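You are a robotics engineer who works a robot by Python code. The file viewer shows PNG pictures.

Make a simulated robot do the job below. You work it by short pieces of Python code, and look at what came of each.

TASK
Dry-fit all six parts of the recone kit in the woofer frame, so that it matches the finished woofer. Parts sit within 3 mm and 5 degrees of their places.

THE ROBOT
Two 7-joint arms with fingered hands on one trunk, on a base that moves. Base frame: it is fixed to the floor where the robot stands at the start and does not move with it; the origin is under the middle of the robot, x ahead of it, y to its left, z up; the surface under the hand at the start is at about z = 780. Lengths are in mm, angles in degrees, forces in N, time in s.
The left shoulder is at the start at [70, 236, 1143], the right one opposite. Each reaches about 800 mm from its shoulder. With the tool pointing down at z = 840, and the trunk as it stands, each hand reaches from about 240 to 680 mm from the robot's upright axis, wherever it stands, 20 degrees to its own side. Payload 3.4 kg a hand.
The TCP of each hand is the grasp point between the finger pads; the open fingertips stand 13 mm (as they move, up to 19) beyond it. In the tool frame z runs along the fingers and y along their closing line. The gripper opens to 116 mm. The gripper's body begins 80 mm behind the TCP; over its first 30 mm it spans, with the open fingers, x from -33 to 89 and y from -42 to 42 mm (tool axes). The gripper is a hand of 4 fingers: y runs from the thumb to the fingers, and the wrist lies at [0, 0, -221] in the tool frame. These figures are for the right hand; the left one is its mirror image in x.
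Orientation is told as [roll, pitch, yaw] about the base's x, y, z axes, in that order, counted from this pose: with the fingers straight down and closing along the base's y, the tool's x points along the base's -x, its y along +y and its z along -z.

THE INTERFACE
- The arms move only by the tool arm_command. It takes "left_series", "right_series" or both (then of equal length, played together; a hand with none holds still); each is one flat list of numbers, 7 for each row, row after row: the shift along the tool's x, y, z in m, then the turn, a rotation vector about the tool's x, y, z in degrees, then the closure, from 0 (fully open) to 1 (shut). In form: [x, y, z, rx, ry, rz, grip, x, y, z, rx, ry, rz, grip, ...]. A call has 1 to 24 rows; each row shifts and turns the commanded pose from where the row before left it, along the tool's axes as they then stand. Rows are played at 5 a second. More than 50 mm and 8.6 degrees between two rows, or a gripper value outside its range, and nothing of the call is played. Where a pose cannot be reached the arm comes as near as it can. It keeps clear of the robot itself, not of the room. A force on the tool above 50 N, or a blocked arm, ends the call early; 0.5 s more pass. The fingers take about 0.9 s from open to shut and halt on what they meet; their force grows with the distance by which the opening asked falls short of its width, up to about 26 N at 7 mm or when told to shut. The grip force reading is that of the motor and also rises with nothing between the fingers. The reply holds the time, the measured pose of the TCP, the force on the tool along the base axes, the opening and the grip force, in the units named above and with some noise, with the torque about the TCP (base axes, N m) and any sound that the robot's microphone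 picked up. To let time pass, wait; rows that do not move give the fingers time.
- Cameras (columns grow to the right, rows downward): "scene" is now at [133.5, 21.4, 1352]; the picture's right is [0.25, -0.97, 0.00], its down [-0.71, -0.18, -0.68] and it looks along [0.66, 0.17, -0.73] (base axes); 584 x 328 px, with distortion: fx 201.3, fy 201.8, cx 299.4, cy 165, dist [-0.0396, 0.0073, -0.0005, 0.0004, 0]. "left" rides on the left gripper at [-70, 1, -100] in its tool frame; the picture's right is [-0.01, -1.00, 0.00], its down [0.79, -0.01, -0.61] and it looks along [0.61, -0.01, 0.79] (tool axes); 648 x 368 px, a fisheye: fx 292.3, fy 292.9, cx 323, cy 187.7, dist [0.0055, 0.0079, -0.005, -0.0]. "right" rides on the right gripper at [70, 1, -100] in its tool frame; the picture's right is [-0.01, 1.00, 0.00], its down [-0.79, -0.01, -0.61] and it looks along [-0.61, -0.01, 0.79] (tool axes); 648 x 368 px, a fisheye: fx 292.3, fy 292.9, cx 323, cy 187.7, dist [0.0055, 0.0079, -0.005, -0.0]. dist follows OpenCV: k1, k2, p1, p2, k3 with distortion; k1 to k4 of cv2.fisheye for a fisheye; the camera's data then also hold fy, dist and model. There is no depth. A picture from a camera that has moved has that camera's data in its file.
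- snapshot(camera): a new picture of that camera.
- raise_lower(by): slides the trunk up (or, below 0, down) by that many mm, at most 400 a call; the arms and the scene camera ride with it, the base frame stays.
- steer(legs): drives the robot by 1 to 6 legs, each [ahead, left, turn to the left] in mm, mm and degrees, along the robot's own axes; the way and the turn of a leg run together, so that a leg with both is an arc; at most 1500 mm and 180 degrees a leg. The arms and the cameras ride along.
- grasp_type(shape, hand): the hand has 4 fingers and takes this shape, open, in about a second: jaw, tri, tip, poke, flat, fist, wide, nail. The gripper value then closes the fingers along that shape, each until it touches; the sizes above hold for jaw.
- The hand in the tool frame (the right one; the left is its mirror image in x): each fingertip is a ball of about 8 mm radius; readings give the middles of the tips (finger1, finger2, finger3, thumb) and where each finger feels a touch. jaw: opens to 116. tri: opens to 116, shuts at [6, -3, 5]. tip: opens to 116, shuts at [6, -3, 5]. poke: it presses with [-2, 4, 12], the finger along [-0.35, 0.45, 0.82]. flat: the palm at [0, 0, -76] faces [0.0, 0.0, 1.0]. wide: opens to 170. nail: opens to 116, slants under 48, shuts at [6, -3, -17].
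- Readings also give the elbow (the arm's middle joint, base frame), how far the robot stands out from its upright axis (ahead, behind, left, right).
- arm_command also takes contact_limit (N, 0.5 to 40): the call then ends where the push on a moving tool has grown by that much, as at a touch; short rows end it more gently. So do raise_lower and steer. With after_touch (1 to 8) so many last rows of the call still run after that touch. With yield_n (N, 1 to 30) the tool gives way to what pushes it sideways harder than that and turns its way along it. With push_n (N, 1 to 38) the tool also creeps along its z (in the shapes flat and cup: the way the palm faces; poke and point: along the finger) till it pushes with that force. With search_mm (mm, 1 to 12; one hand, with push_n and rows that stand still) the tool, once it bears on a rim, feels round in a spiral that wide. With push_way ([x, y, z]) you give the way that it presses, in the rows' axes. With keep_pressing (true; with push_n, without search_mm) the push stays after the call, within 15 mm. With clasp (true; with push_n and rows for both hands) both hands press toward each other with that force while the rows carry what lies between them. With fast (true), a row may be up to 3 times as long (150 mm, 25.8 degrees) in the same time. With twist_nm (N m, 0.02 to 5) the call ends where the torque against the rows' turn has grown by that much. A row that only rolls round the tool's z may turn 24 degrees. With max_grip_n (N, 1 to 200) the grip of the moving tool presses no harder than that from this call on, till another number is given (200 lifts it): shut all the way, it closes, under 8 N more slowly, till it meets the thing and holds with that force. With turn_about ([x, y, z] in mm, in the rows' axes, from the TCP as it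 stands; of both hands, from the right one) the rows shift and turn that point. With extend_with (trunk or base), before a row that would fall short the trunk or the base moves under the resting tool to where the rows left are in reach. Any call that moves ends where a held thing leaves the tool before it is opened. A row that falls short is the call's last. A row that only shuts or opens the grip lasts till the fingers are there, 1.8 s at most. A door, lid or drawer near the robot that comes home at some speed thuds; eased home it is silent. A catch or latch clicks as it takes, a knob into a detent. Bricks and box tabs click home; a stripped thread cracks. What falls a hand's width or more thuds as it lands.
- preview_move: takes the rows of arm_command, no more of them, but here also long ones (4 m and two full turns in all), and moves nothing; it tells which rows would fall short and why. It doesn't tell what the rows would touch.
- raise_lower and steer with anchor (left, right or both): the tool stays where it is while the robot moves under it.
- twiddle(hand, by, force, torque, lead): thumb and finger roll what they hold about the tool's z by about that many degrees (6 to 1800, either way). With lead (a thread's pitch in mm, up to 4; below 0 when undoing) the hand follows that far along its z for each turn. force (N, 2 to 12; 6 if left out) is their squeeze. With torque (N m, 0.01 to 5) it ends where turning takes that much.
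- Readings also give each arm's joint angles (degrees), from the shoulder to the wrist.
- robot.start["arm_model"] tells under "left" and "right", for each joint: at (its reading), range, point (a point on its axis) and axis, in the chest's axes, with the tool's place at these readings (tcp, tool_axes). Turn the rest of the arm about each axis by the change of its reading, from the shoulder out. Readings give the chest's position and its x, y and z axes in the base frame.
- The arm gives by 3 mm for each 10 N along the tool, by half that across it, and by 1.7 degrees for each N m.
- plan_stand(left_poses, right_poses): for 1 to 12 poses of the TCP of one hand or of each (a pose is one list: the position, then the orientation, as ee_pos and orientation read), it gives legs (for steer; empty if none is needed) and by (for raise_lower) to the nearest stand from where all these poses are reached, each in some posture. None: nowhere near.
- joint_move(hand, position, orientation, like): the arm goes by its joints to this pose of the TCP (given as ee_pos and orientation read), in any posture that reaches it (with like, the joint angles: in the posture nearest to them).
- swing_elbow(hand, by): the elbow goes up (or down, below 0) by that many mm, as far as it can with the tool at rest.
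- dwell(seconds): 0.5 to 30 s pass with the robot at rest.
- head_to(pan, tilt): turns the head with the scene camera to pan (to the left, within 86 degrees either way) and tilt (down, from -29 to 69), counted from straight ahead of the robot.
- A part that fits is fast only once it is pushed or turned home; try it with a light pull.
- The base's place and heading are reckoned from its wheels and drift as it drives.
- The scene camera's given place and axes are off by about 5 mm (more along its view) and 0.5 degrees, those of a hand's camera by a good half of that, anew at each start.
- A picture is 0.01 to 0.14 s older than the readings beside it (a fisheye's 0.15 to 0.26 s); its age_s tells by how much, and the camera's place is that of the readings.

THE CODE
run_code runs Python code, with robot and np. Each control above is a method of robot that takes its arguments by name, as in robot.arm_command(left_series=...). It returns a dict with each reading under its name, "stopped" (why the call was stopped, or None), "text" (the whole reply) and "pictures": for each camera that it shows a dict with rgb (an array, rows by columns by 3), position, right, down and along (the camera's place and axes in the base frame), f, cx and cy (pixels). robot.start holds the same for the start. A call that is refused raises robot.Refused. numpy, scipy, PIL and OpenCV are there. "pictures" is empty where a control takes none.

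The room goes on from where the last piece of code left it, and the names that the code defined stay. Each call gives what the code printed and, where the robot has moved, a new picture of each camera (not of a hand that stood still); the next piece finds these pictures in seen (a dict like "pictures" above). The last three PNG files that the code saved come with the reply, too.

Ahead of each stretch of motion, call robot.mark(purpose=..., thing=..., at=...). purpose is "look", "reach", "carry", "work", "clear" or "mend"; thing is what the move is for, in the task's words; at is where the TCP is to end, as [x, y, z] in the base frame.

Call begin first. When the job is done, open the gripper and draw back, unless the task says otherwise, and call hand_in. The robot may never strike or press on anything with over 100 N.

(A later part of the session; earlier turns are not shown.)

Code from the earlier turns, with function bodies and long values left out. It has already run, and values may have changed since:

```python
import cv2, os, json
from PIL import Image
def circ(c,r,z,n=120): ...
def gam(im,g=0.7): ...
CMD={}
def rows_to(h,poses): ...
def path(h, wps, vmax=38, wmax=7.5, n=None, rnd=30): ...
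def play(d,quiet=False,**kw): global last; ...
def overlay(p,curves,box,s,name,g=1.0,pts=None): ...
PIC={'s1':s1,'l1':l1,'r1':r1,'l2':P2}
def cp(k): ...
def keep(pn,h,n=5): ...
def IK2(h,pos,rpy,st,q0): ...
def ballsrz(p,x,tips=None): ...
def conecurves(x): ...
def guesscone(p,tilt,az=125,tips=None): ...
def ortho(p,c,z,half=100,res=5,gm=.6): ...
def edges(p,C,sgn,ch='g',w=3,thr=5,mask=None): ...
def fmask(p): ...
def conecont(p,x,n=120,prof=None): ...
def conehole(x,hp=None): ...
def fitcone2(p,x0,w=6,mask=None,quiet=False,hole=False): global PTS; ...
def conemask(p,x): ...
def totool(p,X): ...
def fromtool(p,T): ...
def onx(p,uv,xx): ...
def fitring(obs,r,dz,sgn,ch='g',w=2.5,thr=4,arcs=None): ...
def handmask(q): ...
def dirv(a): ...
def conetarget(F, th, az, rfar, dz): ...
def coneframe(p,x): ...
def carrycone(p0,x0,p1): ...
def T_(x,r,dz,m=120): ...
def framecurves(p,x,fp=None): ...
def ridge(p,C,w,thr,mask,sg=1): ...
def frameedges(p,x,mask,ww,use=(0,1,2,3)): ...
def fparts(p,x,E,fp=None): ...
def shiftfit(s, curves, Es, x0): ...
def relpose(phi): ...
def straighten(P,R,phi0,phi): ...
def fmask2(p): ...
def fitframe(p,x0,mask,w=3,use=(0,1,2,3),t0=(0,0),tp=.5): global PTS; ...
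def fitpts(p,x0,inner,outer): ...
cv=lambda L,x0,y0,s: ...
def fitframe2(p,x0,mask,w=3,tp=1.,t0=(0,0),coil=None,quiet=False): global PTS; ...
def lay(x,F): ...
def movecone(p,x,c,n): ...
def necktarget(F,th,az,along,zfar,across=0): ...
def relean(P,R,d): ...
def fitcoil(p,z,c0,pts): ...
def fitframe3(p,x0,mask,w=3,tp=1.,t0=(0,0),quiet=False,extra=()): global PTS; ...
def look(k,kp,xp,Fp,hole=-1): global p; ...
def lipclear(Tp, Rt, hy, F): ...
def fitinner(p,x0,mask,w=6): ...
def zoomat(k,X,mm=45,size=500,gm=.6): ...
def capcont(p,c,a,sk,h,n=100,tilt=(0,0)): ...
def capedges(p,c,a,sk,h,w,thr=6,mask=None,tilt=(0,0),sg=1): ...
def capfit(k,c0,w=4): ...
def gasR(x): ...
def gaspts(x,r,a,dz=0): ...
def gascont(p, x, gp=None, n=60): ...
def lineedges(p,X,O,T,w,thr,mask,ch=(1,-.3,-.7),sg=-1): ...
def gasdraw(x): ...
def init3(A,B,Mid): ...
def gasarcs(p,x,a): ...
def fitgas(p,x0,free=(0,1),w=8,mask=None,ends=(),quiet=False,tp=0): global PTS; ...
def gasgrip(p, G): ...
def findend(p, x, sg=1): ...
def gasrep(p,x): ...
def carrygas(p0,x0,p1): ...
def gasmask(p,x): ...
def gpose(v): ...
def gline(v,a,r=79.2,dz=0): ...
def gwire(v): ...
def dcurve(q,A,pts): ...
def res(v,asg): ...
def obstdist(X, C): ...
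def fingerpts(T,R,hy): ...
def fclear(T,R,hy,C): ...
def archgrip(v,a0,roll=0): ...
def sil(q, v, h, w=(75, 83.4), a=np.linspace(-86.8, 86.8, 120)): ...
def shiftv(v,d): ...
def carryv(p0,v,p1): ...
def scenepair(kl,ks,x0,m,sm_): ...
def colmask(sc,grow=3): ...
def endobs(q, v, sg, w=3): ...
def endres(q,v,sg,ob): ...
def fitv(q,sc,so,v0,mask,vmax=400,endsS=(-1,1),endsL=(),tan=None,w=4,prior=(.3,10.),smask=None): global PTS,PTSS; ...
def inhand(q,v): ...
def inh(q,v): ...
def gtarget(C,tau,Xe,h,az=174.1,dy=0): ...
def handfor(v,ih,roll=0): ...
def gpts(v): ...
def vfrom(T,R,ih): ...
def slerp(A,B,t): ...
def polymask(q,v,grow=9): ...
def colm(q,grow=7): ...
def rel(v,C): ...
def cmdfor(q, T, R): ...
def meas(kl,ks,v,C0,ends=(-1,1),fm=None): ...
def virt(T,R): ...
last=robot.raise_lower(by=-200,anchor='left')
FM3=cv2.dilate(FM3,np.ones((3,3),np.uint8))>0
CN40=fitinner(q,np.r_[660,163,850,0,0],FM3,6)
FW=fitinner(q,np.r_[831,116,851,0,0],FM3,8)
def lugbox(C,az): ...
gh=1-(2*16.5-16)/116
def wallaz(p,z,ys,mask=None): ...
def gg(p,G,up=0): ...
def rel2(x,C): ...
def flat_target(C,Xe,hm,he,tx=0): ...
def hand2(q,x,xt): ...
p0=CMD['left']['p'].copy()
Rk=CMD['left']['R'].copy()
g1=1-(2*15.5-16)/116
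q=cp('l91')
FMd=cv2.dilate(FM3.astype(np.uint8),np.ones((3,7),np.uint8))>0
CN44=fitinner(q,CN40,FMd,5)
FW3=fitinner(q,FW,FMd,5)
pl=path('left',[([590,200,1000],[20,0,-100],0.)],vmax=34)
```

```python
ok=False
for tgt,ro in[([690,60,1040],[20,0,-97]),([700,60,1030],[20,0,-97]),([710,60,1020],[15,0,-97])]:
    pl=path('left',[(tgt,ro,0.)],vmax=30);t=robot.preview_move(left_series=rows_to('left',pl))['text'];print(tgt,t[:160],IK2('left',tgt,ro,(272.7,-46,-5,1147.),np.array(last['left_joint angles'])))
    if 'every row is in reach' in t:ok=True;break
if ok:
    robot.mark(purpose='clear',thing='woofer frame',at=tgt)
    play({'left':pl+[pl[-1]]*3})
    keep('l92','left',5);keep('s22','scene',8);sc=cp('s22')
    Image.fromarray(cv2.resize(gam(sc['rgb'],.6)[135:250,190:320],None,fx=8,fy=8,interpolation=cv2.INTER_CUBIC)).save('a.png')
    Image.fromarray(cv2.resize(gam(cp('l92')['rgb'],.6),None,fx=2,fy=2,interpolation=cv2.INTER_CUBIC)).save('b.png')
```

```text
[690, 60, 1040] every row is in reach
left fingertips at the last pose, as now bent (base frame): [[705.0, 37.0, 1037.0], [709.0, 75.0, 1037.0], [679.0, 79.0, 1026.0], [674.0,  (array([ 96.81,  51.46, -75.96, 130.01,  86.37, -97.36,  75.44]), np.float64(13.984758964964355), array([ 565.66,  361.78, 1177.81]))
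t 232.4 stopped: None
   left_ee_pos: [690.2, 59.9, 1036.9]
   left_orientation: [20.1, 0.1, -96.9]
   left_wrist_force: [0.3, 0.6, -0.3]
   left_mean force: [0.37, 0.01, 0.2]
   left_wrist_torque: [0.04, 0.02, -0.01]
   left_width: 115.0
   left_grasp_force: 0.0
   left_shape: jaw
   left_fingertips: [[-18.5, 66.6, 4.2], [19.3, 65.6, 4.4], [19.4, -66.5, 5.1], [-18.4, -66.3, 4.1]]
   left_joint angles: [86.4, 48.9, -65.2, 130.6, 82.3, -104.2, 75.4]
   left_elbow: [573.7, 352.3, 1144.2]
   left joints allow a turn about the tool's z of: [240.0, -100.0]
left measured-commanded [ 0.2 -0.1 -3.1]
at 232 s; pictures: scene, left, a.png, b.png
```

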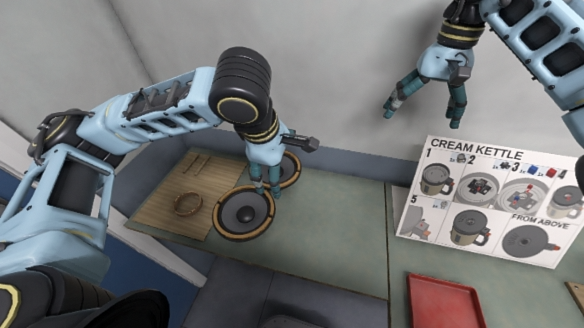

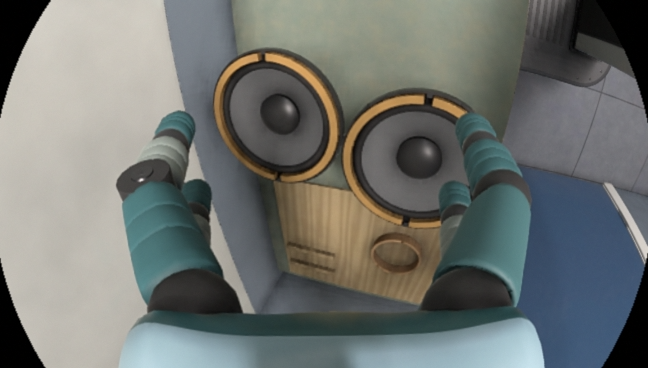

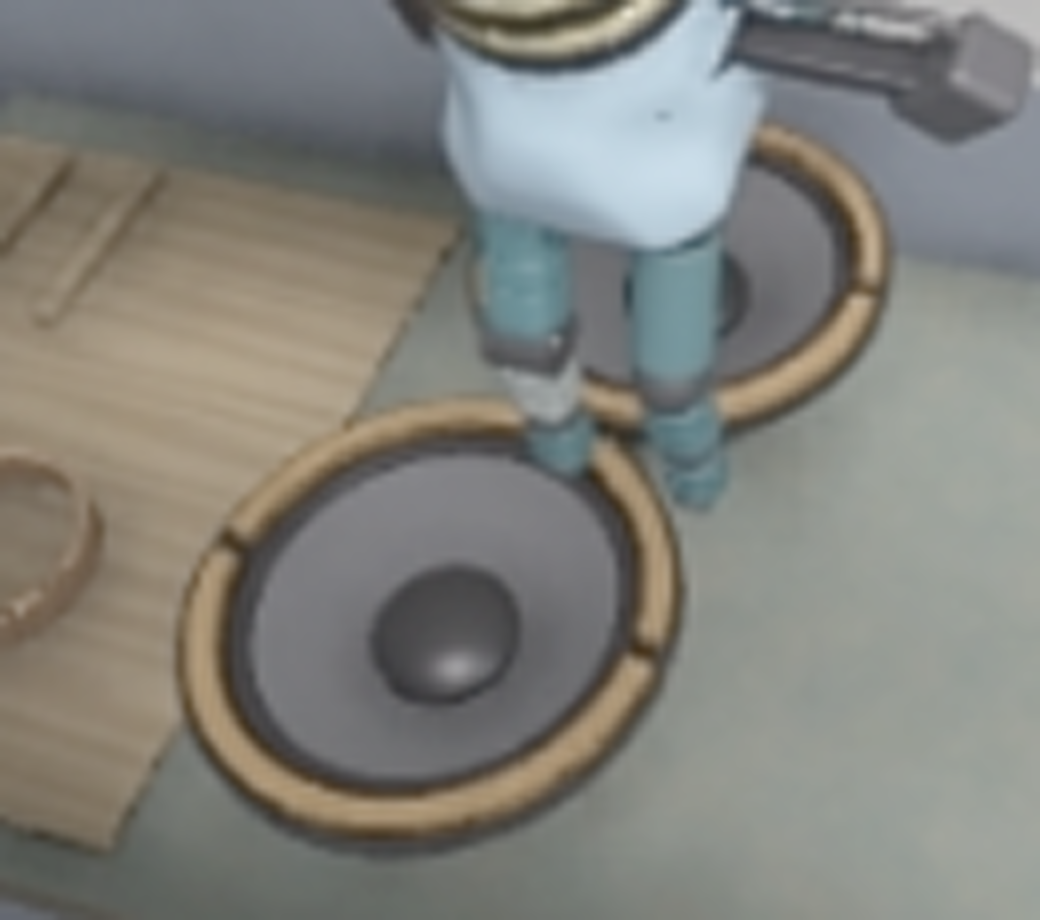

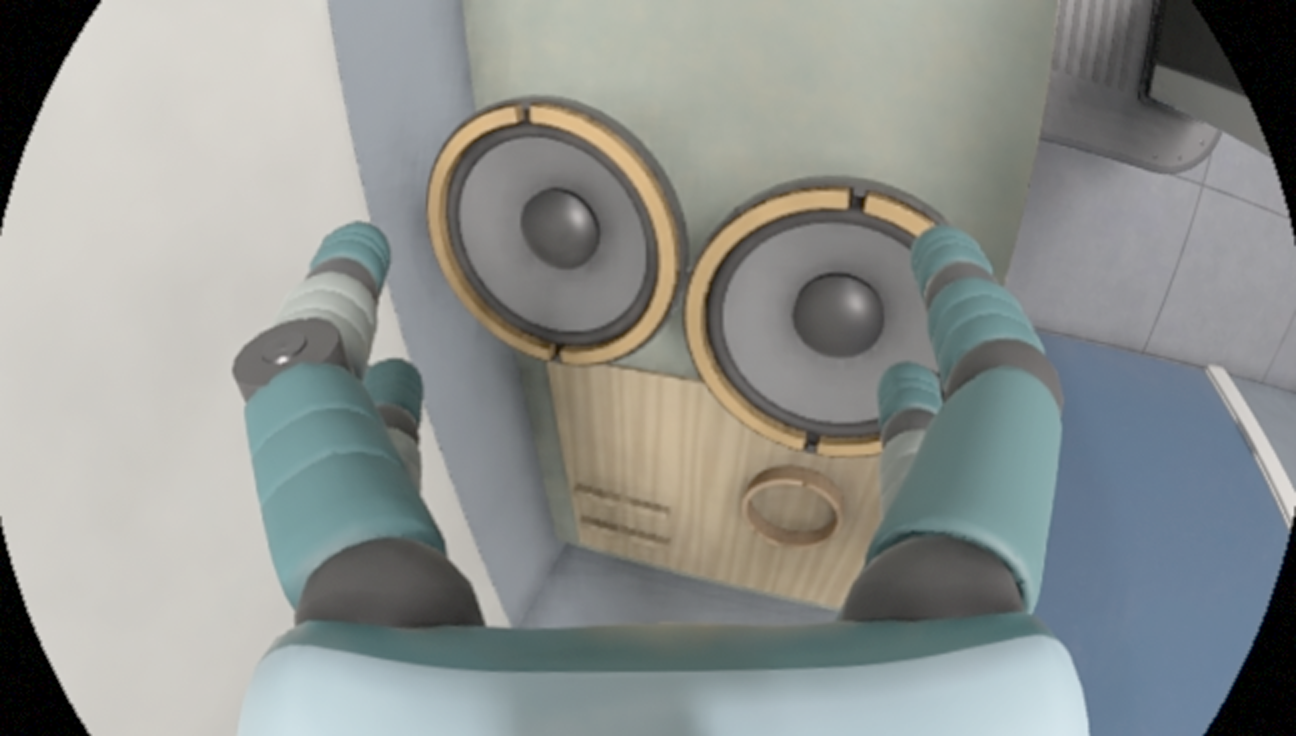

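Request:
hand_in()

```text
Handed in.
```

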